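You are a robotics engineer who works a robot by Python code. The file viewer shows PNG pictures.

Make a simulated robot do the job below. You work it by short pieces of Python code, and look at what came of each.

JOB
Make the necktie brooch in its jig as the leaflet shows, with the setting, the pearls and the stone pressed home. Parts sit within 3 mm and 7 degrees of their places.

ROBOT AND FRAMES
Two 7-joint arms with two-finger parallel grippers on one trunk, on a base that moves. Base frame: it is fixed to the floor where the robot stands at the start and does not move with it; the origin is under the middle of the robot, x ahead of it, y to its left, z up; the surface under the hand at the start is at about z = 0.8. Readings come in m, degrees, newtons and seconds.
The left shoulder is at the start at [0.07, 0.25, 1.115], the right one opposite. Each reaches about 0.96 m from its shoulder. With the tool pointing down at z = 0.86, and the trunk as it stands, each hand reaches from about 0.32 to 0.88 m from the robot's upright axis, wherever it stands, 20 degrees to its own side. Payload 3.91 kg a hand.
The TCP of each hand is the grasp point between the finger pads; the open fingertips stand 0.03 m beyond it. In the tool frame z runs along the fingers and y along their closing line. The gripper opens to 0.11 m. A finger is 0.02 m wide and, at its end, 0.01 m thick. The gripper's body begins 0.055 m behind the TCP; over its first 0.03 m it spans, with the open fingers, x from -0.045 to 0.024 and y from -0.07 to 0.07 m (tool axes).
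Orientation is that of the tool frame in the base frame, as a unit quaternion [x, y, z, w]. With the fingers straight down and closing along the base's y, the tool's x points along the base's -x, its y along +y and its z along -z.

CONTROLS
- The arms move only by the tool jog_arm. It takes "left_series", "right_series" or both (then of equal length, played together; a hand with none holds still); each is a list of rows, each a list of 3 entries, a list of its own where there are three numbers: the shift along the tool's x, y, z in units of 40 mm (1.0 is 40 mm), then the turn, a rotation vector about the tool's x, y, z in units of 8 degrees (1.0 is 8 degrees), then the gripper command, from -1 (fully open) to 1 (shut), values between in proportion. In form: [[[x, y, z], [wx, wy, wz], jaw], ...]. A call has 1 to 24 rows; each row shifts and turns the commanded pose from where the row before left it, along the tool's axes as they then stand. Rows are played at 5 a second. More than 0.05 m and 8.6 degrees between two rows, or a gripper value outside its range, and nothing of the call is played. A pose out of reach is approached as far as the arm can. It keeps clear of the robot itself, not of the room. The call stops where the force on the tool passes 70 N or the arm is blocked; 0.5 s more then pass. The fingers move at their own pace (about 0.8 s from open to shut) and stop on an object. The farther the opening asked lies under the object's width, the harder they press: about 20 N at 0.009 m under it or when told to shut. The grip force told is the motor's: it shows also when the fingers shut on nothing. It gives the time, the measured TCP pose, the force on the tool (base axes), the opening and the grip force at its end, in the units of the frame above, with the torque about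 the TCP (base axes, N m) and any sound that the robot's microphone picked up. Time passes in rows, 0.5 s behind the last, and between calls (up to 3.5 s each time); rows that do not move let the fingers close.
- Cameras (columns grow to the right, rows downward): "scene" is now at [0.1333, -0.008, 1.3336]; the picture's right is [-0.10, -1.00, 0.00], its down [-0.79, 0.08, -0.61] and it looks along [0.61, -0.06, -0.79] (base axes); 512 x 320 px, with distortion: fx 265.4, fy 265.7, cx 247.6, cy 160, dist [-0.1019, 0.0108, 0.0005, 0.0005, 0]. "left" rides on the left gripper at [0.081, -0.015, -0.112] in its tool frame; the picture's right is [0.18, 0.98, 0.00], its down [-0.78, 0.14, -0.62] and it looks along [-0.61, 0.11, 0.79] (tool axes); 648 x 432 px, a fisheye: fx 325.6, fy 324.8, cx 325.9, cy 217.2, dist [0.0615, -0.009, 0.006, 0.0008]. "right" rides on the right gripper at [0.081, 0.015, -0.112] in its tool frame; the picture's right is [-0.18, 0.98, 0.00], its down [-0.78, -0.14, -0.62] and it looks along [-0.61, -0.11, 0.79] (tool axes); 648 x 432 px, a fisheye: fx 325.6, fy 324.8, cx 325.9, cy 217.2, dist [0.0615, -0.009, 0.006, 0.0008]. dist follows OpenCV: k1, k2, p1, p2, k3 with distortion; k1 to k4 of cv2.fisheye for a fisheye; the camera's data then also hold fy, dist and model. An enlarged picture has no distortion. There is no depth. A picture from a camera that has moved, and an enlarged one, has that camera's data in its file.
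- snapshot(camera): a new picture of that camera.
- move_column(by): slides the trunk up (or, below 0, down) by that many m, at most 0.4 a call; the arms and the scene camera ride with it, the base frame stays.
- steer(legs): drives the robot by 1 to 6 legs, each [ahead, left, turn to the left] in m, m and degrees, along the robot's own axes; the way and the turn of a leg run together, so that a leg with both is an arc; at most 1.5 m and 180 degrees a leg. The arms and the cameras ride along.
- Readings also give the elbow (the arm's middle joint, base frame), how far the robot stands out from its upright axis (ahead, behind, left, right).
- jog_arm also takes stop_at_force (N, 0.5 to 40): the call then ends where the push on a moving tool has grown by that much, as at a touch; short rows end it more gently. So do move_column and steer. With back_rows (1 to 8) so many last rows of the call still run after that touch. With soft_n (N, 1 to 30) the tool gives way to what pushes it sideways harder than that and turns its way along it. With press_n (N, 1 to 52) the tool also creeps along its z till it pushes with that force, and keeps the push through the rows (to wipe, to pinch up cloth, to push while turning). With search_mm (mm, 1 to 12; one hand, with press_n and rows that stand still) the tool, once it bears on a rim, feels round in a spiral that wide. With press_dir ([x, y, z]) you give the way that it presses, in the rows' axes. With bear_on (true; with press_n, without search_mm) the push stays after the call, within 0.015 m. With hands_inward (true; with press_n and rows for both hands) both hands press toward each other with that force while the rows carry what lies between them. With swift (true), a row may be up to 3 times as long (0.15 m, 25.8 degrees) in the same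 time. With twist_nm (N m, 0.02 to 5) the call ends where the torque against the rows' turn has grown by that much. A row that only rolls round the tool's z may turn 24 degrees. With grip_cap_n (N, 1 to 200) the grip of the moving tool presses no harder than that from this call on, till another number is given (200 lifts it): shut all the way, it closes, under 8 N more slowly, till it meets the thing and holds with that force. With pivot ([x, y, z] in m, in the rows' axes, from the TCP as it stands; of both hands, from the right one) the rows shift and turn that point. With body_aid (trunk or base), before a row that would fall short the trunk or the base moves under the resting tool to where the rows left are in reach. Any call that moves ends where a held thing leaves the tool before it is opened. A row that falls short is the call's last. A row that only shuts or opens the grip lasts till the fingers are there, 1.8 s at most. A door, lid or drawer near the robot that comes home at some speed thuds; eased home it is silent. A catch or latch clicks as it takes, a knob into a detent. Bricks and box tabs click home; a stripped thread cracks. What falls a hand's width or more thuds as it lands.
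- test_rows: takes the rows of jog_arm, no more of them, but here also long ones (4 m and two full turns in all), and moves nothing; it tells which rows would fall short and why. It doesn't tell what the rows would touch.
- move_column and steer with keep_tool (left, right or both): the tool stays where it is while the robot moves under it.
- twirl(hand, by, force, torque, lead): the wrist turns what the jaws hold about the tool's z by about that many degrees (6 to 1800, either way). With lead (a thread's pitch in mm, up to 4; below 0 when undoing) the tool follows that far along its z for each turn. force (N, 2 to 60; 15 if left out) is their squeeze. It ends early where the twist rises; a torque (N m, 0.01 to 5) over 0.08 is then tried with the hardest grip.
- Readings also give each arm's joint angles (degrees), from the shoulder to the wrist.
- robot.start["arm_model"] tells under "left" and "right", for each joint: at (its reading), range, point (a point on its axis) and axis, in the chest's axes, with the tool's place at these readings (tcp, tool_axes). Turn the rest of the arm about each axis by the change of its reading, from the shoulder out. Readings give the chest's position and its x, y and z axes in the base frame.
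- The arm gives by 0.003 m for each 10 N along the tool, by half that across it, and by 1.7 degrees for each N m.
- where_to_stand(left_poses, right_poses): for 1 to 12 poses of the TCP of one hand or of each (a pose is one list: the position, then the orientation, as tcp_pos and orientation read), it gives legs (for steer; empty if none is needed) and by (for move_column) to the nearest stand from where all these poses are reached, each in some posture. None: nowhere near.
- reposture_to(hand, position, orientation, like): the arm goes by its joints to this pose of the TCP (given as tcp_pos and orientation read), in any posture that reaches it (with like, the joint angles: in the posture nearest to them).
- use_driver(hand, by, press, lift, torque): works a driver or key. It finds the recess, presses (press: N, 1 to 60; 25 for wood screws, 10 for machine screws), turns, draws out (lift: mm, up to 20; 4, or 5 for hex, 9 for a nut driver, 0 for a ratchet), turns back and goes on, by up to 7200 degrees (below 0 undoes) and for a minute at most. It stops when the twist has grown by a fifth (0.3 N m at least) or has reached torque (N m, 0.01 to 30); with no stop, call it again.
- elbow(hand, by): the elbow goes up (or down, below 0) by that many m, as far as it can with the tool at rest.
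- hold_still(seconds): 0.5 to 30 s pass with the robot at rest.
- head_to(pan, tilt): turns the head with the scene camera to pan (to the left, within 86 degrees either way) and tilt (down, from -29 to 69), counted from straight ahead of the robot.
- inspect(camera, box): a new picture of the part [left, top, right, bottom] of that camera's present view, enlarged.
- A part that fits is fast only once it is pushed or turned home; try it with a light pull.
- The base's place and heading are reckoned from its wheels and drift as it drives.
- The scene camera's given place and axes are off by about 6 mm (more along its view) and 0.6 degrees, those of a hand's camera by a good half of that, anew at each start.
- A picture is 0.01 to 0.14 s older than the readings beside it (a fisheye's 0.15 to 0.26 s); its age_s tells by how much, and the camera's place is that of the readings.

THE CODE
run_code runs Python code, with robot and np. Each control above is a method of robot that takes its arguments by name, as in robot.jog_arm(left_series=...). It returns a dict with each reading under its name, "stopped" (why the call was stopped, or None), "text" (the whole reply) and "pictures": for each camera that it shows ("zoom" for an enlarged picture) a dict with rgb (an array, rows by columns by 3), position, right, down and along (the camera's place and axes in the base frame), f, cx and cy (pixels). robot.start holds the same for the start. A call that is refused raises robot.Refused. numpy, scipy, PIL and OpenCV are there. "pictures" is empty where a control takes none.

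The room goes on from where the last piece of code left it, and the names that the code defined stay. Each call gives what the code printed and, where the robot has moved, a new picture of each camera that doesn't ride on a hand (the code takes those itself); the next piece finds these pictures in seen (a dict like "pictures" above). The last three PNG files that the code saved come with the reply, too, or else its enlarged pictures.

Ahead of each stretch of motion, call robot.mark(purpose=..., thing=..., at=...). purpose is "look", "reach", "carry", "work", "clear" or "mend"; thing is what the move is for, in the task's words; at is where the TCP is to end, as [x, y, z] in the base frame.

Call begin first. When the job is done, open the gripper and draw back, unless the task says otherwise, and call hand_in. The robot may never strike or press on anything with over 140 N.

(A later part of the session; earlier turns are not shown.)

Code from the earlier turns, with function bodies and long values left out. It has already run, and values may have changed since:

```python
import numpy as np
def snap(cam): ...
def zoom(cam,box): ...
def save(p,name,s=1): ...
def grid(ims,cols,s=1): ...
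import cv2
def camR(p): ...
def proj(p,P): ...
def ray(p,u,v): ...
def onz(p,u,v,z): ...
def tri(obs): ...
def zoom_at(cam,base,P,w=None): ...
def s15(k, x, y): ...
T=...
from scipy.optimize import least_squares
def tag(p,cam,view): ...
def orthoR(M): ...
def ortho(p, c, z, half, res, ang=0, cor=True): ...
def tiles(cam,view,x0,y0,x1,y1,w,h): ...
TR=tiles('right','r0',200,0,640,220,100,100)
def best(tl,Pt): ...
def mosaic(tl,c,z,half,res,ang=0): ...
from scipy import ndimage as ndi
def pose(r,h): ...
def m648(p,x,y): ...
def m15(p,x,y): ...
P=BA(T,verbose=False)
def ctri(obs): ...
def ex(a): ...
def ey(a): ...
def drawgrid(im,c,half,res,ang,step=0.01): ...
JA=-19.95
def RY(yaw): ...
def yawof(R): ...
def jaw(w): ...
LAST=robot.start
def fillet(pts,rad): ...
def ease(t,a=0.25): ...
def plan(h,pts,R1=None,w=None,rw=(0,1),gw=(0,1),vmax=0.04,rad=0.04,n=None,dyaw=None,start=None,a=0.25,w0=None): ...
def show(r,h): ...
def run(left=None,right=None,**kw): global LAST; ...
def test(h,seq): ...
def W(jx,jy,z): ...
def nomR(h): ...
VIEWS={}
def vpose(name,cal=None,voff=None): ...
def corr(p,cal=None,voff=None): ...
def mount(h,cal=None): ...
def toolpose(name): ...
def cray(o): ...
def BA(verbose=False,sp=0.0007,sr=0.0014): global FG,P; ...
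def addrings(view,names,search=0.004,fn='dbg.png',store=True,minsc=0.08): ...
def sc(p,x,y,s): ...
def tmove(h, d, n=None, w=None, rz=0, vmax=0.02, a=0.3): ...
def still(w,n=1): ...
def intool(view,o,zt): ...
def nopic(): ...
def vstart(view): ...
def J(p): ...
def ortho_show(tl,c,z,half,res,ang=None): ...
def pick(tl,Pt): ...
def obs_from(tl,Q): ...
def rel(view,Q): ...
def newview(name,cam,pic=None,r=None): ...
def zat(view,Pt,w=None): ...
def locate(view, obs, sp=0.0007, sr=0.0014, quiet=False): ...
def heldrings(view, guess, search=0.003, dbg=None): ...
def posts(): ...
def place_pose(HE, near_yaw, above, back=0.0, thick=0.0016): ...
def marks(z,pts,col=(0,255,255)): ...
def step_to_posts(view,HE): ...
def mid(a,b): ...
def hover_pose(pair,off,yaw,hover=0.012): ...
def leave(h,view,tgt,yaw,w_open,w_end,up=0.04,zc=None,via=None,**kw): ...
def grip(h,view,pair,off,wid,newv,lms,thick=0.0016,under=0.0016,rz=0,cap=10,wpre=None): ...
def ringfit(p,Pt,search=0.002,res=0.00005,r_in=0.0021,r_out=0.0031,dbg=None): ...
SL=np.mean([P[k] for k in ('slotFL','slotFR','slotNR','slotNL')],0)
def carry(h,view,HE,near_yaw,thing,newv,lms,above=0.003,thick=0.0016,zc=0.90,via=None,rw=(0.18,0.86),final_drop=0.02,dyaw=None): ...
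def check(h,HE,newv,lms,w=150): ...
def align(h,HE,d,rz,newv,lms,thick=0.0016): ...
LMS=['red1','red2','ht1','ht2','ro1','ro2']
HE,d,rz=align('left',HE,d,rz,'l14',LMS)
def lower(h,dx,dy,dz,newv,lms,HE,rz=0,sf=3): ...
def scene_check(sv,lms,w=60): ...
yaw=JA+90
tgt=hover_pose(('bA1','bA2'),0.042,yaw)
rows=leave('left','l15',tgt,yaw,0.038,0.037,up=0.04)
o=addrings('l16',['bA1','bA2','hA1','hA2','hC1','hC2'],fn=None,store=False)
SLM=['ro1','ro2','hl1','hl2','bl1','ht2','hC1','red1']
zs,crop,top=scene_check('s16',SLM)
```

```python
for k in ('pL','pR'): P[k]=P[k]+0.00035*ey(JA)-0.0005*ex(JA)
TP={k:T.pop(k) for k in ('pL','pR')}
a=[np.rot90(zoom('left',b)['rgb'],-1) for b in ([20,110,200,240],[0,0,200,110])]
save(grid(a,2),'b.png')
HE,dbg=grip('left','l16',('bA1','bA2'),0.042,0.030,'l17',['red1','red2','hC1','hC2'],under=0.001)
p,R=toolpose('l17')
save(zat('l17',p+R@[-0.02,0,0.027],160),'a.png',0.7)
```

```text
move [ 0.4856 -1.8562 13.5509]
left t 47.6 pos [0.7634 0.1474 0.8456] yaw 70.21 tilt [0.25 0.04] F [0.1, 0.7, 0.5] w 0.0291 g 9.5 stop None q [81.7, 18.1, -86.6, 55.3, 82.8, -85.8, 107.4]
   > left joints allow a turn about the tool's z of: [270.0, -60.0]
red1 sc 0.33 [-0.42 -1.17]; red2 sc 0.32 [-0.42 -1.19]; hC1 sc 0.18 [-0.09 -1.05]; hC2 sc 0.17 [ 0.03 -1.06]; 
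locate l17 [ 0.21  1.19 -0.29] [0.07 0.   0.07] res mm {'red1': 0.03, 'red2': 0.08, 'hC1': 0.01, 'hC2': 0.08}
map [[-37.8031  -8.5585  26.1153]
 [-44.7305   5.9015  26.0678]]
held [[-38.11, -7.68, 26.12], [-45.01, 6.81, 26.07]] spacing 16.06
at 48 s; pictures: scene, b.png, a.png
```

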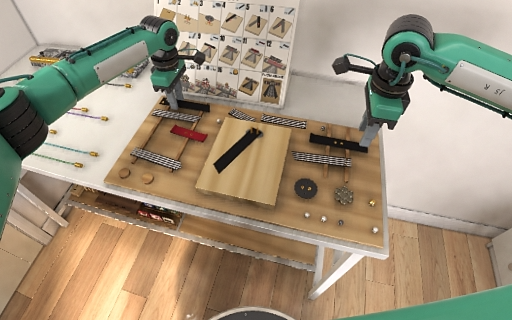

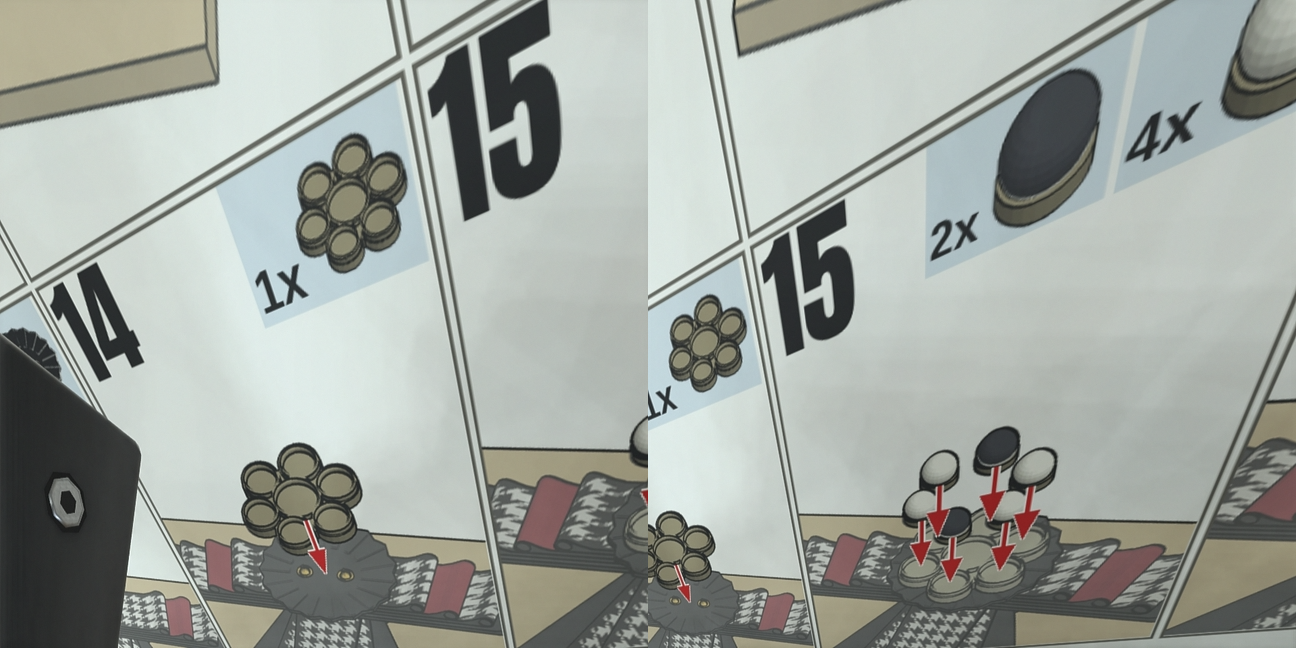

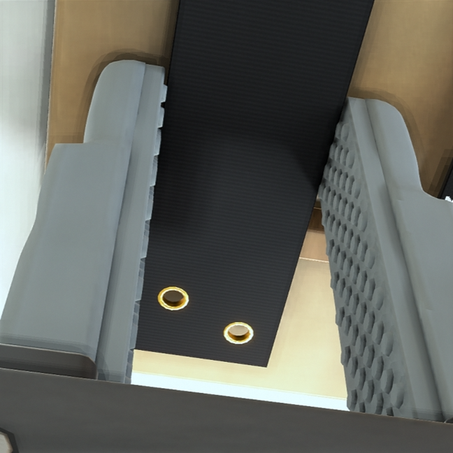

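```python
LMS=['red1','red2','ht1','ht2','ro1','ro2','bl1','bl2']
HE,d,rz=carry('left','l17',HE,5,'black tail, right','l18',LMS)
if np.linalg.norm(d[:2])<0.006 and abs(rz)<2: HE,d,rz=align('left',HE,d,rz,'l19',LMS)
```

```text
13 rows to [ 0.5646 -0.0681  0.8864] 5.522303738222945
left t 51.3 pos [ 0.5669 -0.0689  0.8868] yaw 5.27 tilt [-0.01  0.11] F [0.3, 0.7, 0.5] w 0.0291 g 9.4 stop None q [84.4, 8.6, -89.0, 86.8, 84.3, -89.8, 83.5]
   > left joints allow a turn about the tool's z of: [250.0, -90.0]
red1 sc 0.32 [-0.04  0.11]; red2 sc 0.30 [-0.    0.09]; ht1 not in view
ht2 not in view
ro1 not in view
ro2 not in view
bl1 sc 0.36 [-0.72  0.94]; bl2 sc 0.37 [-0.71  0.89]; 
locate l18 [ 0.2  -0.23  0.32] [-0.06 -0.01  0.08] res mm {'red1': 0.01, 'red2': 0.02, 'bl1': 0.01, 'bl2': 0.02}
held [[-38.13, -7.68, 26.12], [-45.04, 6.83, 26.07]] spacing 16.07
step [1.69 0.86 5.09] rz -0.13
left t 52.3 pos [ 0.5639 -0.0683  0.8845] yaw 5.27 tilt [-0.01  0.11] F [-0.2, -0.3, -0.5] w 0.0291 g 9.5 stop None q [84.2, 8.8, -89.1, 87.2, 84.1, -89.7, 83.7]
   > left joints allow a turn about the tool's z of: [250.0, -90.0]
red1 sc 0.32 [-1.63 -0.18]; red2 sc 0.30 [-1.65 -0.29]; ht1 not in view
ht2 not in view
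ro1 not in view
ro2 not in view
bl1 sc 0.36 [-2.15  1.13]; bl2 sc 0.37 [-2.14  1.09]; 
locate l19 [ 1.42 -0.25  0.48] [-0.06 -0.05  0.08] res mm {'red1': 0.03, 'red2': 0.02, 'bl1': 0.03, 'bl2': 0.03}
held [[-38.13, -7.68, 26.12], [-45.04, 6.83, 26.07]] spacing 16.07
step [ 0.23 -0.28  3.29] rz -0.15
at 52 s; pictures: scene, a.png
```

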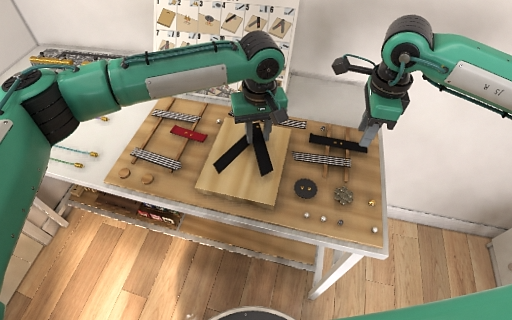

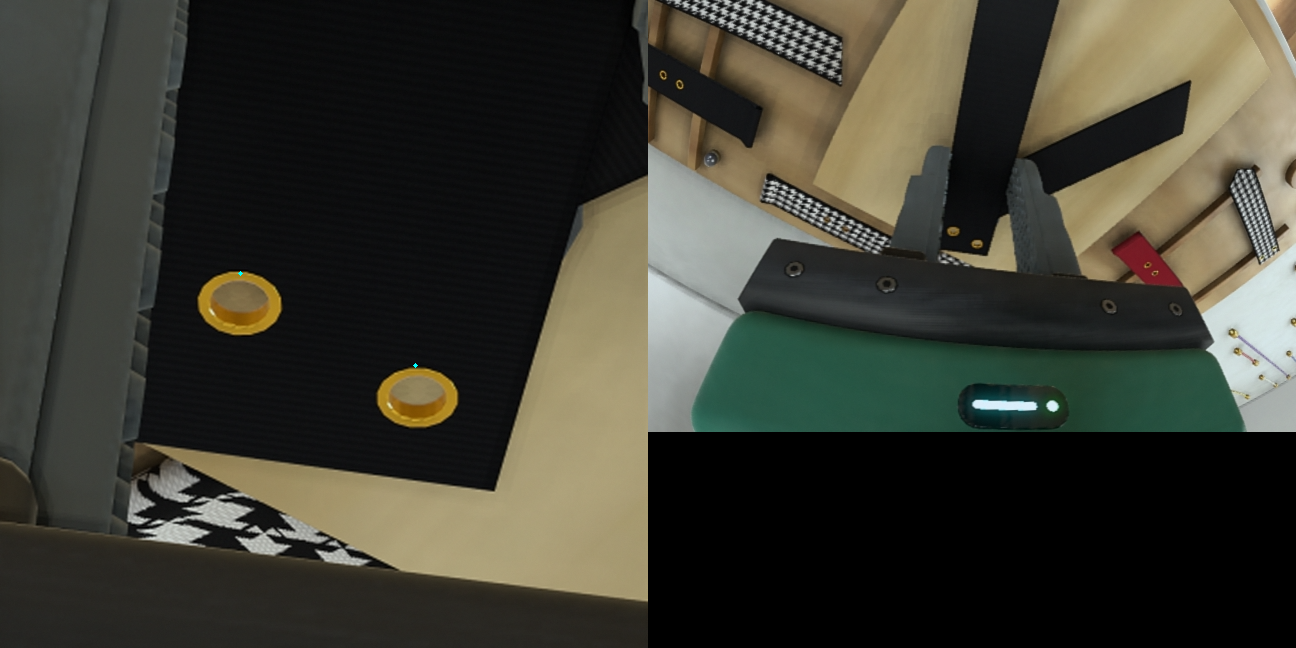

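```python
z=lower('left',0.0003,-0.0002,0.0207,'l20',['red1','red2','bl1','bl2'],HE,rz=-0.1)
```

```text
left t 54.2 pos [ 0.5634 -0.0682  0.864 ] yaw 5.27 tilt [-0.01  0.11] F [0.4, -0.9, 1.3] w 0.0291 g 9.3 stop None q [82.5, 8.7, -90.0, 86.9, 82.5, -88.4, 83.6]
   > left joints allow a turn about the tool's z of: [250.0, -90.0]
red1 sc 0.14 [-0.96  1.  ]; red2 sc 0.00 [-0.96  4.56]; bl1 not in view
bl2 sc 0.36 [-1.36  1.64]; 
locate l20 [ 0.95 -0.77  0.22] [-0.09 -0.02  0.01] res mm {'red1': 0.02, 'bl2': 0.03}
tips [-45.7302   6.8275   8.2127] [-38.9161  -7.599    8.1669] jig z 32.92851512058748
held [[-38.13, -7.67, 26.12], [-45.04, 6.83, 26.07]] spacing 16.07
at 54 s; pictures: scene, a.png
```

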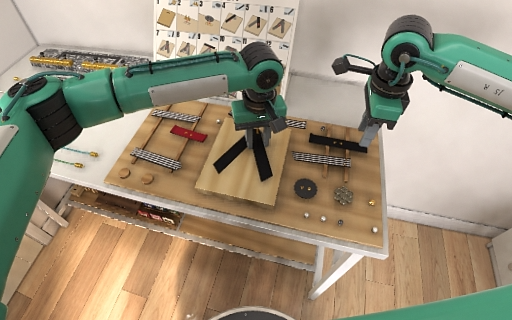

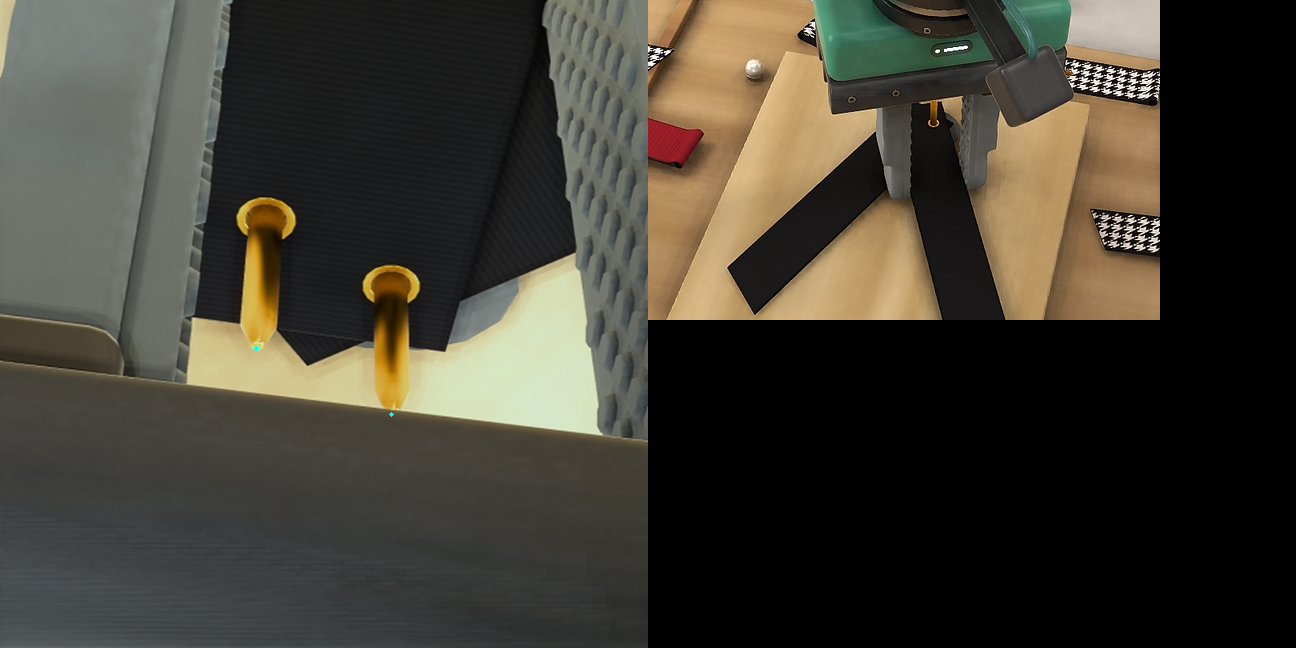

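```python
yaw=JA+90;tgt=hover_pose(('hA1','hA2'),0.042,yaw)
robot.mark(purpose='reach',thing='checked tail, left',at=(tgt-[0,0,0.015]).tolist())
pre=tmove('left',[0,0,-0.0007],n=1)
rows=pre+leave('left','l20',tgt-[0,0,0.0007],yaw,0.037,0.034,up=0.04);print(len(rows))
r=run(left=rows)
newview('l21','left')
o=addrings('l21',['hA1','hA2','hC1','hC2','red1','red2'],fn=None,store=False);locate('l21',o)
print(tgt,toolpose('l21')[0],[rel('l21',P[k])*1000 for k in ('hA1','hA2')])
zs,crop,top=scene_check('s21',SLM)
save(grid([VIEWS['l21']['pic']['rgb'],crop,top],3),'a.png')
```

```text
15
left t 58.1 pos [0.7152 0.1645 0.8591] yaw 70.62 tilt [-0.28 -0.2 ] F [0.7, 0.0, 0.2] w 0.0337 g 0.0 stop None q [82.6, 26.5, -87.2, 71.0, 84.0, -87.3, 115.0]
   > left joints allow a turn about the tool's z of: [280.0, -60.0]
hA1 sc 0.32 [ 0.16 -1.21]; hA2 sc 0.32 [ 0.18 -1.18]; hC1 sc 0.22 [ 0.53 -1.36]; hC2 sc 0.19 [ 0.66 -1.51]; red1 sc 0.41 [ 0.12 -1.14]; red2 sc 0.39 [ 0.13 -1.18]; 
locate l21 [ 0.08  0.94 -0.01] [0.08 0.07 0.04] res mm {'hA1': 0.03, 'hA2': 0.06, 'hC1': 0.06, 'hC2': 0.1, 'red1': 0.06, 'red2': 0.09}
[0.7155 0.1651 0.8602] [0.7143 0.1659 0.8592] [array([-43.3601,  -9.8896,  39.8002]), array([-40.2023,   5.8204,  39.8856])]
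ro1 sc 0.23 [-0.03 -0.05]; ro2 sc 0.22 [ 0.02 -0.11]; hl1 sc 0.11 [ 0.2  -0.15]; hl2 sc 0.11 [ 0.16 -0.08]; bl1 sc 0.22 [-0.1  -0.14]; ht2 sc 0.19 [ 0.13 -0.09]; hC1 sc 0.12 [-0.05  0.02]; red1 sc 0.22 [-0.12 -0.04]; 
locate s21 [ 0.24 -0.12  0.01] [ 0.02  0.02 -0.  ] res mm {'ro1': 0.03, 'ro2': 0.03, 'hl1': 0.08, 'hl2': 0.04, 'bl1': 0.15, 'ht2': 0.1, 'hC1': 0.03, 'red1': 0.08}
at 58 s; pictures: scene, a.png
```

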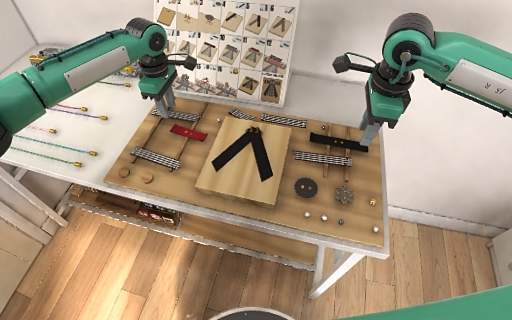

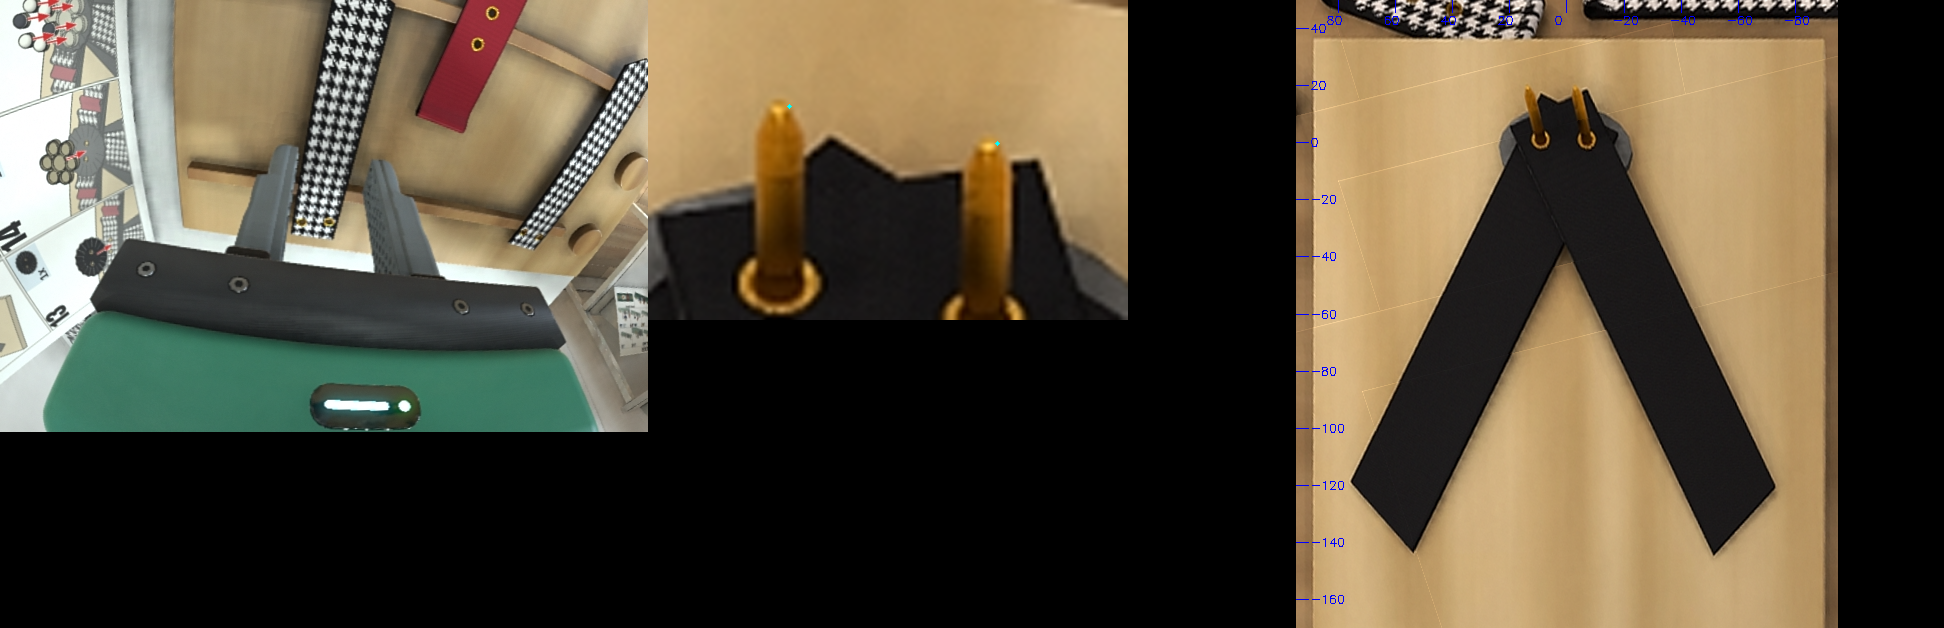

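```python
def edge_pts(tl,a,b,zfun,half=0.004,n=25,sign=None):
    # find an edge near the J-frame segment a-b (mm); returns J points
    a=np.array(a,float);b=np.array(b,float);u=(b-a)/np.linalg.norm(b-a);nrm=np.array([-u[1],u[0]]);out=[]
    s=np.arange(-half*1000,half*1000,0.05)
    for t in np.linspace(0,1,n):
        c=a+(b-a)*t;z=zfun(c);p=best(tl,W(*c,z))
        if p is None:continue
        pr=0
        for o in (-1,0,1):
            uv=proj(corr(p),np.array([W(*(c+o*u+k*nrm),z) for k in s])).astype(np.float32)
            pr=pr+cv2.remap(p['rgb'].astype(np.float32),uv[None,:,0],uv[None,:,1],cv2.INTER_LINEAR)[0]
        g=np.gradient(ndi.gaussian_filter1d(pr[:,0],3))
        k=np.argmax(np.abs(g) if sign is None else sign*g);out.append(c+s[k]*nrm)
    return np.array(out)
def tail_fit(tl,ang,wid,zfun,sides=(1,-1),rng=(50,120)):
    u=np.array([-np.cos(np.radians(ang)),np.sin(np.radians(ang))]);nl=np.array([u[1],-u[0]])
    for sd in sides:
        pts=edge_pts(tl,u*rng[0]+sd*nl*wid/2,u*rng[1]+sd*nl*wid/2,zfun,half=0.006)
        al=pts@u;off=pts@nl-sd*wid/2
        s=least_squares(lambda x:x[0]+x[1]*al-off,[0,0],loss='cauchy',f_scale=0.1).x
        print('tail',ang,'side',sd,'angle err %.2f  offset at eyelets %.2f, at 68 mm %.2f, at 140 %.2f (+ = to the left)'%(np.degrees(s[1]),s[0],s[0]+68*s[1],s[0]+140*s[1]))
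tl=[zat('s21',W(x,y,0.832),70) for x,y in((0,45),(0,-45),(-60,40),(-60,-40),(-115,55),(-115,-55))]
tail_fit(tl,25,30,lambda c:SL[2]+0.0031-0.0015*np.linalg.norm(c)/150)
tail_fit(tl,-25,30,lambda c:SL[2]+0.0046-0.003*np.linalg.norm(c)/150)
u0,v0=proj(corr(zs),posts())[0].astype(int)
for k,(x,y) in (('pL',(779-648,101)),('pR',(988-648,139))):
    Q=onz(corr(zs),(x+.5)/4-.5+u0-60,(y+.5)/4-.5+v0-30,P[k][2]);print(k,J(Q),J(P[k]))
nopic()
```

```text
tail 25 side 1 angle err 1.50  offset at eyelets 1.28, at 68 mm 3.06, at 140 4.94 (+ = to the left)
tail 25 side -1 angle err 1.54  offset at eyelets 0.26, at 68 mm 2.09, at 140 4.02 (+ = to the left)
tail -25 side 1 angle err -0.66  offset at eyelets 1.04, at 68 mm 0.26, at 140 -0.56 (+ = to the left)
tail -25 side -1 angle err -0.65  offset at eyelets 0.79, at 68 mm 0.01, at 140 -0.81 (+ = to the left)
pL [-0.1373  8.7946 24.7164] [-0.4607  7.9301 24.7164]
pR [-0.2406 -7.2559 24.7603] [-0.4486 -8.0247 24.7603]
at 58 s; pictures: x.png
```

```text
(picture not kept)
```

```python
P['pL']=W(-0.3,8.75,P['pL'][2]);P['pR']=W(-0.4,-7.25,P['pR'][2])
def tailpt(ang,s,off,z):
    u=np.array([-np.cos(np.radians(ang)),np.sin(np.radians(ang))]);nl=np.array([u[1],-u[0]]);return W(*(u*s+nl*off),z)
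tgt=tailpt(25,105,15+10+10,SL[2]+0.030+0.005)
robot.mark(purpose='mend',thing='black tail, left',at=tailpt(25,105,25.3,SL[2]+0.03).tolist())
s=toolpose('l21')
r=run(left=plan('left',[s[0]+[0,0,0.025],tgt+[0,0,0.02],tgt],JA+65,start=s,rad=0.03,vmax=0.036))
newview('l22','left')
o=addrings('l22',['hs1','hs2','hl1','hl2','red1','red2'],fn=None,store=False);locate('l22',o)
print(rel('l22',tailpt(25,83,15,SL[2]))*1000,rel('l22',tailpt(25,127,15,SL[2]))*1000)
p,R=toolpose('l22');z=zat('l22',p+R@[0.015,0,0.03],190)
save(grid([marks(z,[tailpt(25,k,15,SL[2]+0.002) for k in range(60,140,10)]),VIEWS['l22']['pic']['rgb']],2),'a.png')
```

```text
left t 60.3 pos [0.5546 0.0358 0.8671] yaw 44.67 tilt [0.08 0.41] F [-0.8, 0.2, -0.2] w 0.0337 g 0.1 stop None q [82.3, 23.3, -89.1, 99.3, 82.4, -89.1, 120.8]
   > left joints allow a turn about the tool's z of: [290.0, -50.0]
hs1 sc 0.33 [-1.8   0.29]; hs2 sc 0.33 [-1.75  0.33]; hl1 not in view
hl2 sc 0.33 [-2.12  0.73]; red1 sc 0.00 [1.6  2.06]; red2 sc 0.00 [ 2.17 -3.68]; 
locate l22 [ 1.23 -0.26  0.32] [-0.07 -0.04  0.06] res mm {'hs1': 0.02, 'hs2': 0.06, 'hl2': 0.11}
[ 19.8572 -24.6917  36.0258] [20.0723 19.3077 36.1195]
at 60 s; pictures: scene, a.png
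```

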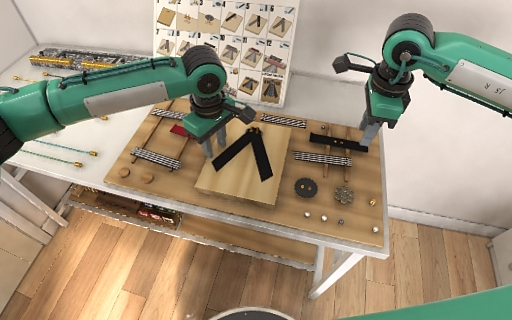

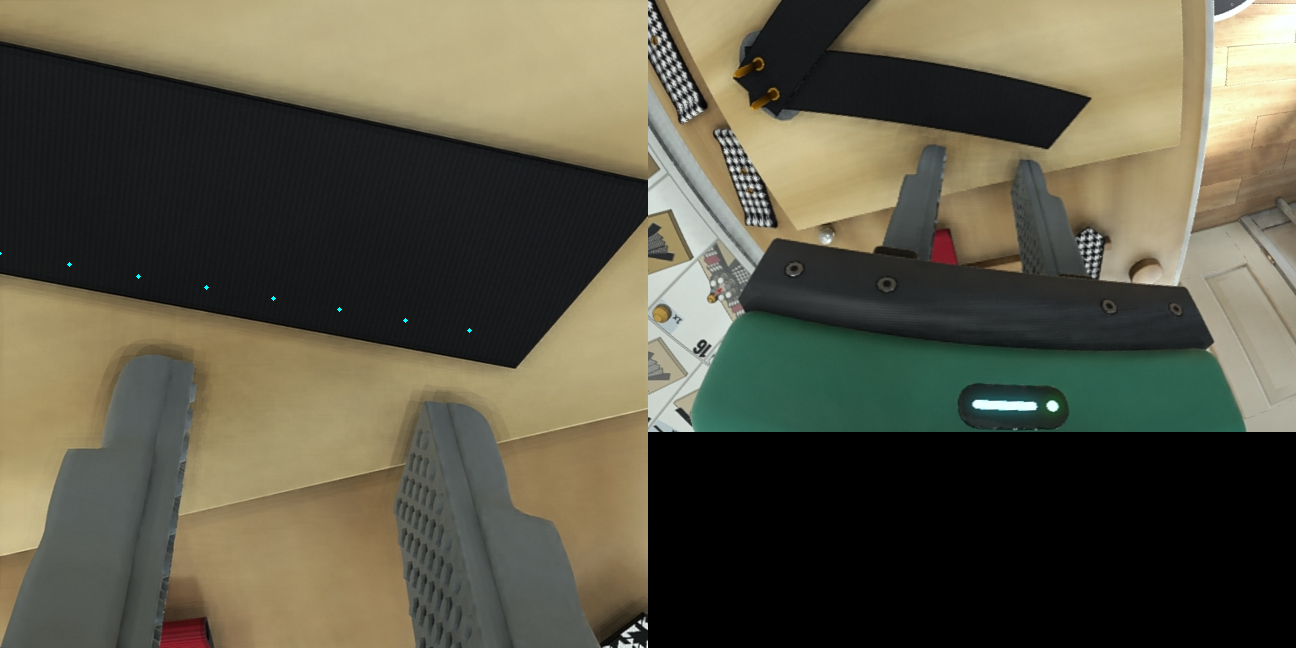

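```python
rows=tmove('left',[0.002,0,0.0075],n=3,a=0.05)+tmove('left',[0.001,0,-0.0005],n=1)+tmove('left',[0.0072,0,0],n=3)
r=run(left=rows,stop_at_force=2,back_rows=4)
newview('l23','left')
o=addrings('l23',['hs1','hs2','hl2'],fn=None,store=False);locate('l23',o)
print(rel('l23',tailpt(25,83,15,SL[2]))*1000,rel('l23',tailpt(25,127,15,SL[2]))*1000)
z1=lambda c:SL[2]+0.0031-0.0015*np.linalg.norm(c)/150
z2=lambda c:SL[2]+0.0046-0.003*np.linalg.norm(c)/150
tl=[zat('l23',tailpt(25,k,0,0.833),190) for k in (60,110)]
tail_fit(tl,25,30,z1)
p,R=toolpose('l23');z=zat('l23',p+R@[0.015,0,0.03],190)
save(grid([marks(z,[tailpt(25,k,15,SL[2]+0.002) for k in range(60,140,10)]),VIEWS['l23']['pic']['rgb']],2),'a.png')
```

```text
left t 62.8 pos [0.5501 0.0289 0.8603] yaw 44.77 tilt [0.12 0.3 ] F [1.6, 2.3, 5.1] w 0.0335 g 0.1 stop None q [81.7, 22.6, -89.3, 99.5, 81.6, -88.9, 121.8]
   > left joints allow a turn about the tool's z of: [290.0, -50.0]
   > a touch in row 4; it went on from row 5
hs1 sc 0.31 [-0.97 -0.03]; hs2 sc 0.33 [-0.86  0.03]; hl2 not in view

locate l23 [ 0.26 -0.    0.38] [ 0.   -0.03 -0.  ] res mm {'hs1': 0.03, 'hs2': 0.02}
[ 11.5223 -23.7223  30.1321] [11.6777 20.2774 30.1491]
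tail 25 side 1 angle err 0.27  offset at eyelets 1.17, at 68 mm 1.49, at 140 1.82 (+ = to the left)
tail 25 side -1 angle err 0.28  offset at eyelets 0.41, at 68 mm 0.74, at 140 1.09 (+ = to the left)
at 63 s; pictures: scene, a.png
```

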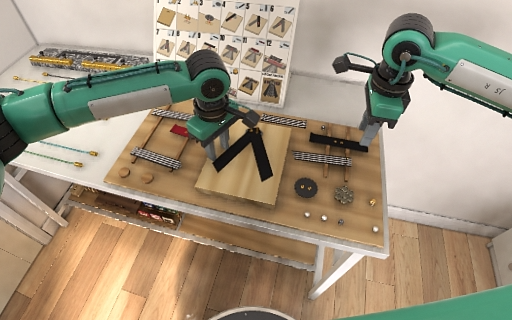

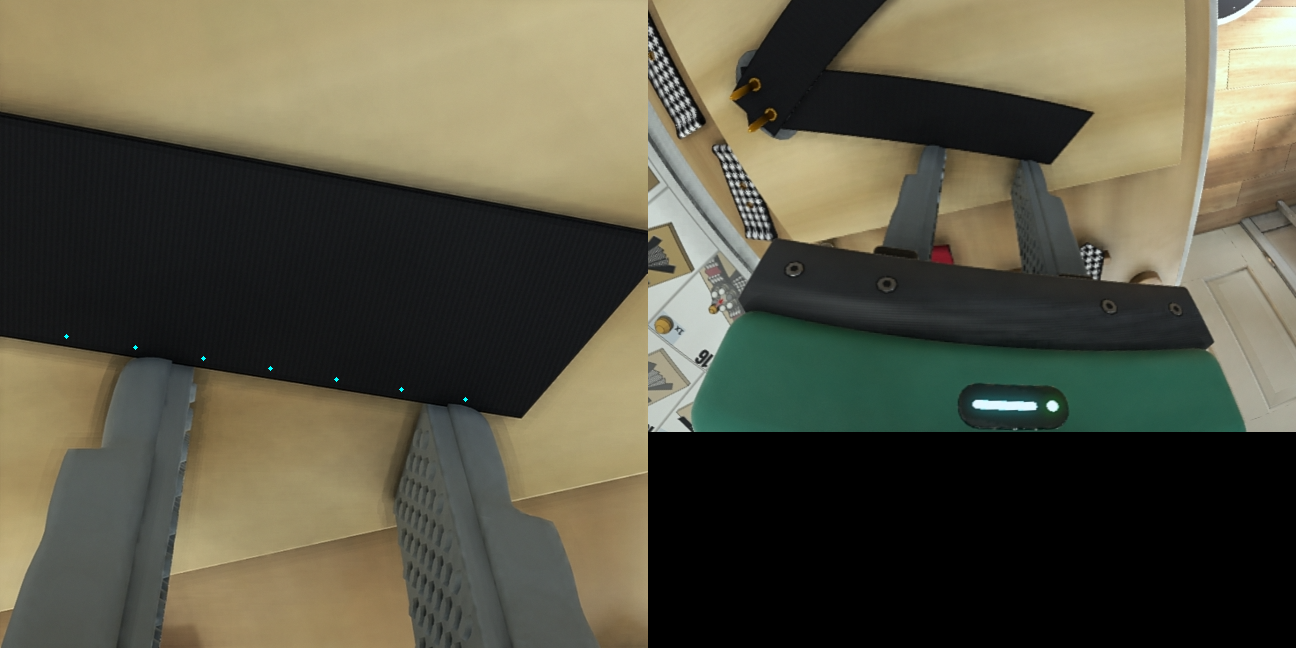

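```python
yaw=JA+90;tgt=hover_pose(('hA1','hA2'),0.042,yaw)
robot.mark(purpose='reach',thing='checked tail, left',at=(tgt-[0,0,0.014]).tolist())
s=toolpose('l23')
r=run(left=plan('left',[s[0]+[0,0,0.025]+0.003*ey(JA),tgt+[0,0,0.025],tgt],yaw,start=s,rad=0.025,vmax=0.036,rw=(0.2,0.9)))
newview('l24','left')
o=addrings('l24',['hA1','hA2','hC1','hC2','red1','red2'],fn=None,store=False);locate('l24',o)
print([rel('l24',P[k])*1000 for k in ('hA1','hA2')],yawof(toolpose('l24')[1]))
zs,crop,top=scene_check('s24',SLM)
def jigtiles(sv): return [zat(sv,W(x,y,0.832),70) for x,y in((0,45),(0,-45),(-60,40),(-60,-40),(-115,55),(-115,-55))]
tl=jigtiles('s24');tail_fit(tl,25,30,z1);tail_fit(tl,-25,30,z2)
save(grid([crop,top],2),'a.png')
```

```text
left t 65.3 pos [0.7158 0.164  0.8577] yaw 69.89 tilt [-0.16  0.03] F [-0.7, -0.2, 0.8] w 0.0337 g 0.0 stop None q [82.4, 26.2, -87.1, 70.8, 83.6, -87.3, 114.5]
   > left joints allow a turn about the tool's z of: [280.0, -60.0]
hA1 sc 0.32 [ 0.86 -0.43]; hA2 sc 0.32 [ 0.93 -0.4 ]; hC1 sc 0.22 [ 2.03 -0.89]; hC2 sc 0.20 [ 2.2  -1.01]; red1 sc 0.40 [1.4  0.14]; red2 sc 0.39 [ 1.39 -0.  ]; 
locate l24 [-0.62 -0.32  0.79] [0.04 0.13 0.05] res mm {'hA1': 0.03, 'hA2': 0.08, 'hC1': 0.07, 'hC2': 0.09, 'red1': 0.04, 'red2': 0.07}
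[array([-45.8745,  -8.7296,  38.8427]), array([-42.5472,   6.9454,  38.9198])] 70.05508316584935
ro1 sc 0.23 [-0.02 -0.2 ]; ro2 sc 0.22 [-0.   -0.23]; hl1 sc 0.11 [ 0.16 -0.3 ]; hl2 sc 0.11 [ 0.17 -0.14]; bl1 sc 0.21 [-0.   -0.15]; ht2 sc 0.19 [-0.15  0.06]; hC1 sc 0.12 [-0.18 -0.11]; red1 sc 0.21 [-0.13 -0.13]; 
locate s24 [0.46 0.25 0.34] [ 0.    0.04 -0.02] res mm {'ro1': 0.05, 'ro2': 0.08, 'hl1': 0.15, 'hl2': 0.07, 'bl1': 0.03, 'ht2': 0.21, 'hC1': 0.05, 'red1': 0.05}
tail 25 side 1 angle err -0.52  offset at eyelets 1.30, at 68 mm 0.68, at 140 0.02 (+ = to the left)
tail 25 side -1 angle err -0.48  offset at eyelets 0.32, at 68 mm -0.24, at 140 -0.84 (+ = to the left)
tail -25 side 1 angle err -0.64  offset at eyelets 0.88, at 68 mm 0.11, at 140 -0.70 (+ = to the left)
tail -25 side -1 angle err -0.62  offset at eyelets 0.59, at 68 mm -0.14, at 140 -0.92 (+ = to the left)
at 65 s; pictures: scene, a.png
```

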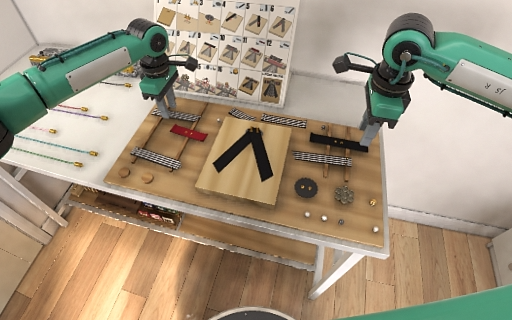

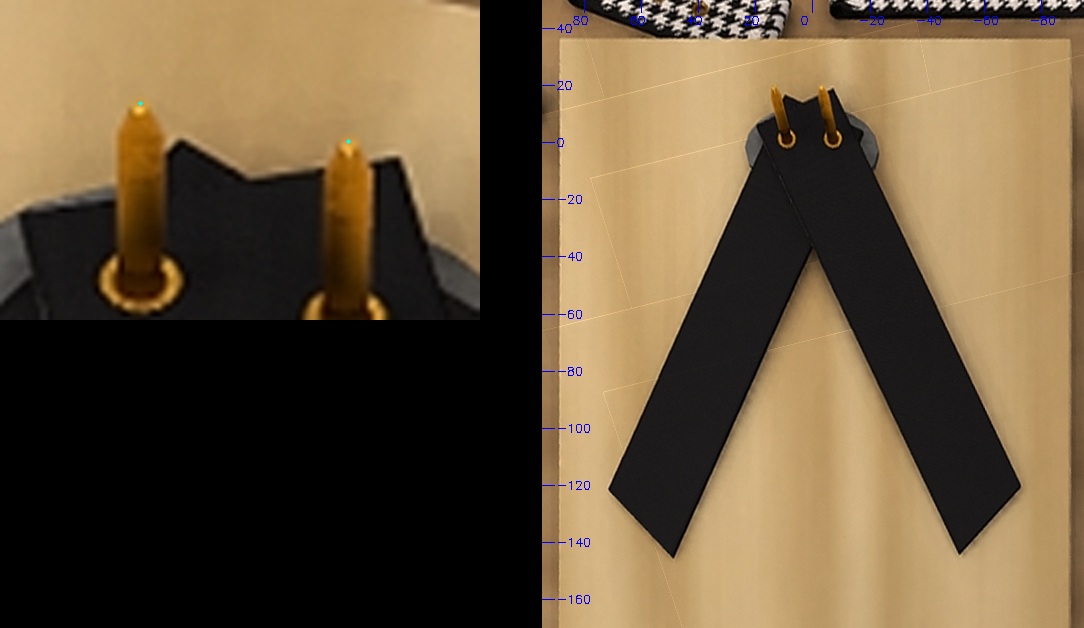

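```python
P['pL']=W(-0.4,8.65,P['pL'][2]);P['pR']=W(-0.4,-7.35,P['pR'][2])
HE,dbg=grip('left','l24',('hA1','hA2'),0.042,0.026,'l25',['red1','red2','hC1','hC2'],under=0.0009)
w=LAST['left_gripper_width']
if 0.024<w<0.027 and abs(np.linalg.norm(HE[0]-HE[1])-0.016)<0.0003:
    HE,d,rz=carry('left','l25',HE,-32,'checked tail, left','l26',LMS)
    if np.linalg.norm(d[:2])<0.006 and abs(rz)<2: HE,d,rz=align('left',HE,d,rz,'l27',LMS)
```

```text
move [-2.2109 -0.8921 12.3813]
left t 67.5 pos [0.7177 0.1646 0.8447] yaw 69.96 tilt [-0.06 -0.32] F [-0.1, 0.6, 1.4] w 0.026 g 9.5 stop None q [81.2, 26.2, -87.0, 70.1, 83.0, -86.2, 113.8]
   > left joints allow a turn about the tool's z of: [280.0, -60.0]
red1 sc 0.42 [ 0.44 -1.04]; red2 sc 0.40 [ 0.46 -1.03]; hC1 sc 0.22 [ 0.56 -0.78]; hC2 sc 0.21 [ 0.56 -0.66]; 
locate l25 [-0.57  1.06 -0.29] [0.02 0.01 0.05] res mm {'red1': 0.03, 'red2': 0.04, 'hC1': 0.02, 'hC2': 0.07}
map [[-42.4938  -7.2774  25.0337]
 [-39.1602   8.3965  25.045 ]]
held [[-43.58, -8.46, 25.03], [-40.3, 7.24, 25.05]] spacing 16.03
21 rows to [ 0.571  -0.0413  0.8853] -31.74442628330985
left t 72.0 pos [ 0.5712 -0.0412  0.8839] yaw -31.94 tilt [0.17 0.19] F [-1.0, -0.5, 0.4] w 0.026 g 9.2 stop None q [84.8, 12.2, -89.2, 89.2, 84.6, -89.6, 45.1]
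   > left joints allow a turn about the tool's z of: [210.0, -130.0]
red1 sc 0.36 [-0.86 -0.2 ]; red2 sc 0.34 [-0.87 -0.32]; ht1 sc 0.27 [-0.83  3.14]; ht2 sc 0.26 [-0.7   3.04]; ro1 sc 0.32 [0.01 2.04]; ro2 sc 0.30 [0.04 2.17]; bl1 sc 0.29 [-1.23  3.15]; bl2 sc 0.31 [-1.24  3.  ]; 
locate l26 [ 0.14 -0.61  1.24] [-0.06 -0.01  0.11] res mm {'red1': 0.01, 'red2': 0.02, 'ht1': 0.07, 'ht2': 0.09, 'ro1': 0.03, 'ro2': 0.03, 'bl1': 0.05, 'bl2': 0.06}
held [[-43.6, -8.42, 25.03], [-40.31, 7.28, 25.05]] spacing 16.04
step [0.56 0.07 4.69] rz -0.04
left t 73.0 pos [ 0.57   -0.0417  0.8809] yaw -31.80 tilt [0.17 0.19] F [-1.5, 0.1, -1.0] w 0.026 g 9.4 stop None q [84.5, 12.3, -89.3, 89.4, 84.3, -89.4, 45.2]
   > left joints allow a turn about the tool's z of: [210.0, -130.0]
red1 sc 0.38 [-1.79 -0.57]; red2 sc 0.35 [-1.87 -0.72]; ht1 sc 0.27 [-1.12  2.63]; ht2 sc 0.26 [-1.18  2.49]; ro1 sc 0.33 [-0.54  1.3 ]; ro2 sc 0.31 [-0.46  1.44]; bl1 sc 0.29 [-1.61  2.77]; bl2 sc 0.30 [-1.72  2.65]; 
locate l27 [ 0.75 -0.02  1.17] [-0.07 -0.06  0.03] res mm {'red1': 0.03, 'red2': 0.02, 'ht1': 0.01, 'ht2': 0.18, 'ro1': 0.06, 'ro2': 0.08, 'bl1': 0.05, 'bl2': 0.06}
held [[-43.59, -8.42, 25.03], [-40.31, 7.29, 25.05]] spacing 16.05
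step [-0.74  0.17  1.63] rz 0.01
at 73 s; pictures: scene, a.png
```

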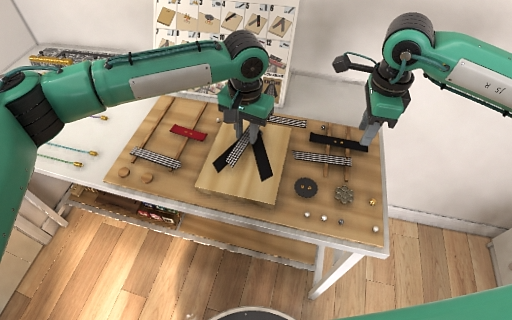

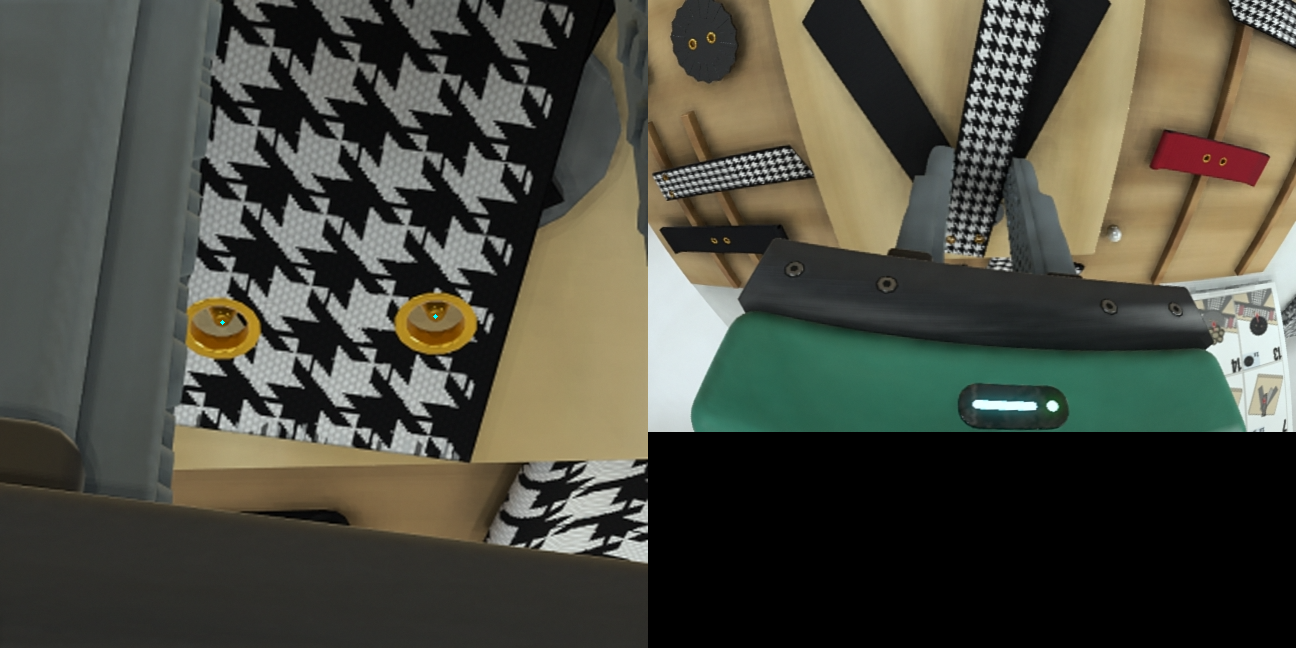

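```python
z=lower('left',-0.0004,0.0002,0.0157,'l28',LMS,HE)
```

```text
left t 75.0 pos [ 0.5696 -0.0422  0.8664] yaw -31.80 tilt [0.17 0.19] F [-0.4, -0.9, 0.1] w 0.026 g 10.0 stop None q [83.3, 12.2, -90.0, 89.0, 83.1, -88.5, 45.0]
   > left joints allow a turn about the tool's z of: [210.0, -130.0]
red1 sc 0.37 [-0.86 -0.19]; red2 sc 0.34 [-0.95 -0.28]; ht1 sc 0.27 [-0.42  0.87]; ht2 sc 0.25 [-0.56  0.57]; ro1 sc 0.31 [-0.4   0.15]; ro2 sc 0.31 [-0.35  0.17]; bl1 sc 0.27 [-0.7   1.05]; bl2 sc 0.29 [-0.64  0.98]; 
locate l28 [0.34 0.18 0.23] [-0.05 -0.08 -0.03] res mm {'red1': 0.03, 'red2': 0.03, 'ht1': 0.06, 'ht2': 0.16, 'ro1': 0.03, 'ro2': 0.05, 'bl1': 0.05, 'bl2': 0.08}
tips [-41.0702   7.5569  10.5464] [-44.3517  -8.1027  10.4571] jig z 35.23875258795798
held [[-43.6, -8.4, 25.03], [-40.3, 7.3, 25.05]] spacing 16.05
at 75 s; pictures: scene, a.png
```

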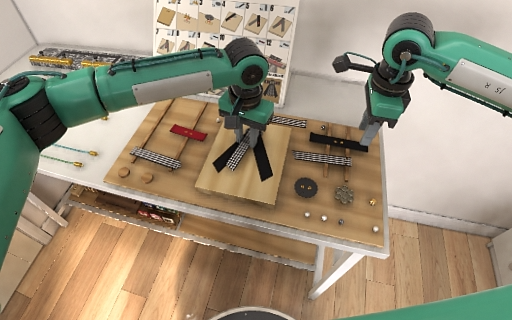

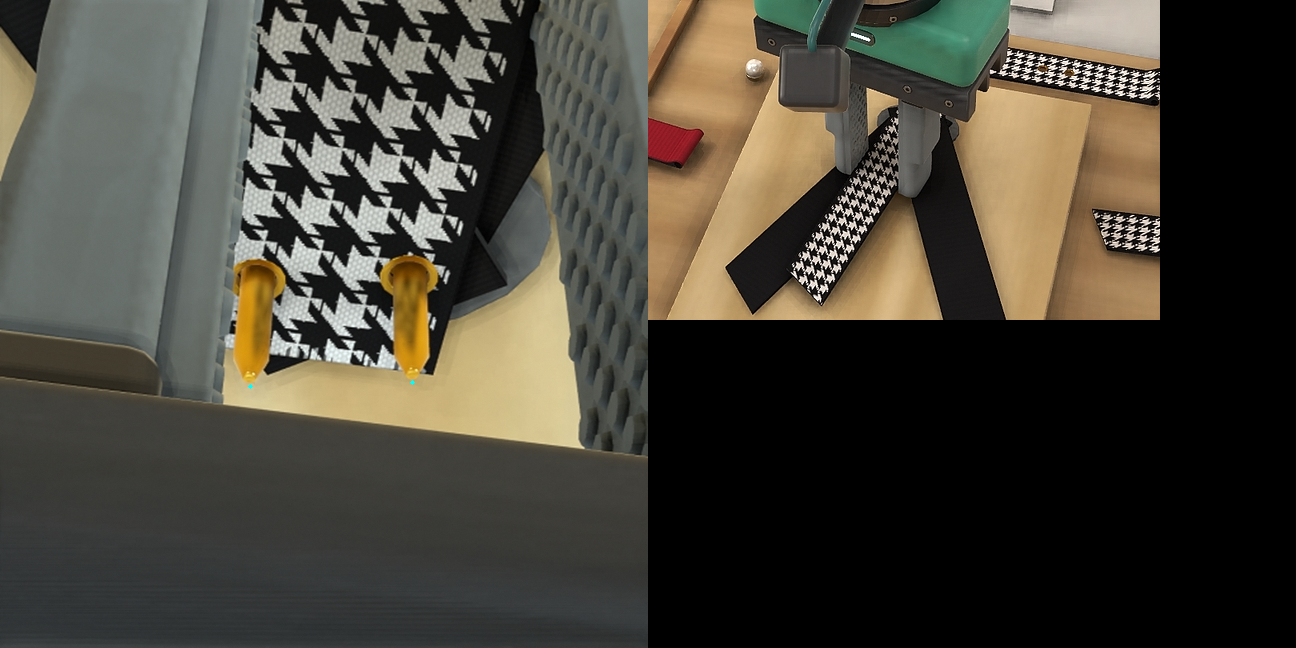

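```python
c=W(-15,-205,0.818)
o,_=ortho_show(TR,c,0.8175,(0.10,0.115),0.00025)
save(o,'a.png')
print(J(P['ht1']),J(P['ht2']))
```

```text
[ -22.0777 -236.7325   -7.0425] [ -37.7944 -233.6725   -7.3849]
at 75 s; pictures: a.png
```

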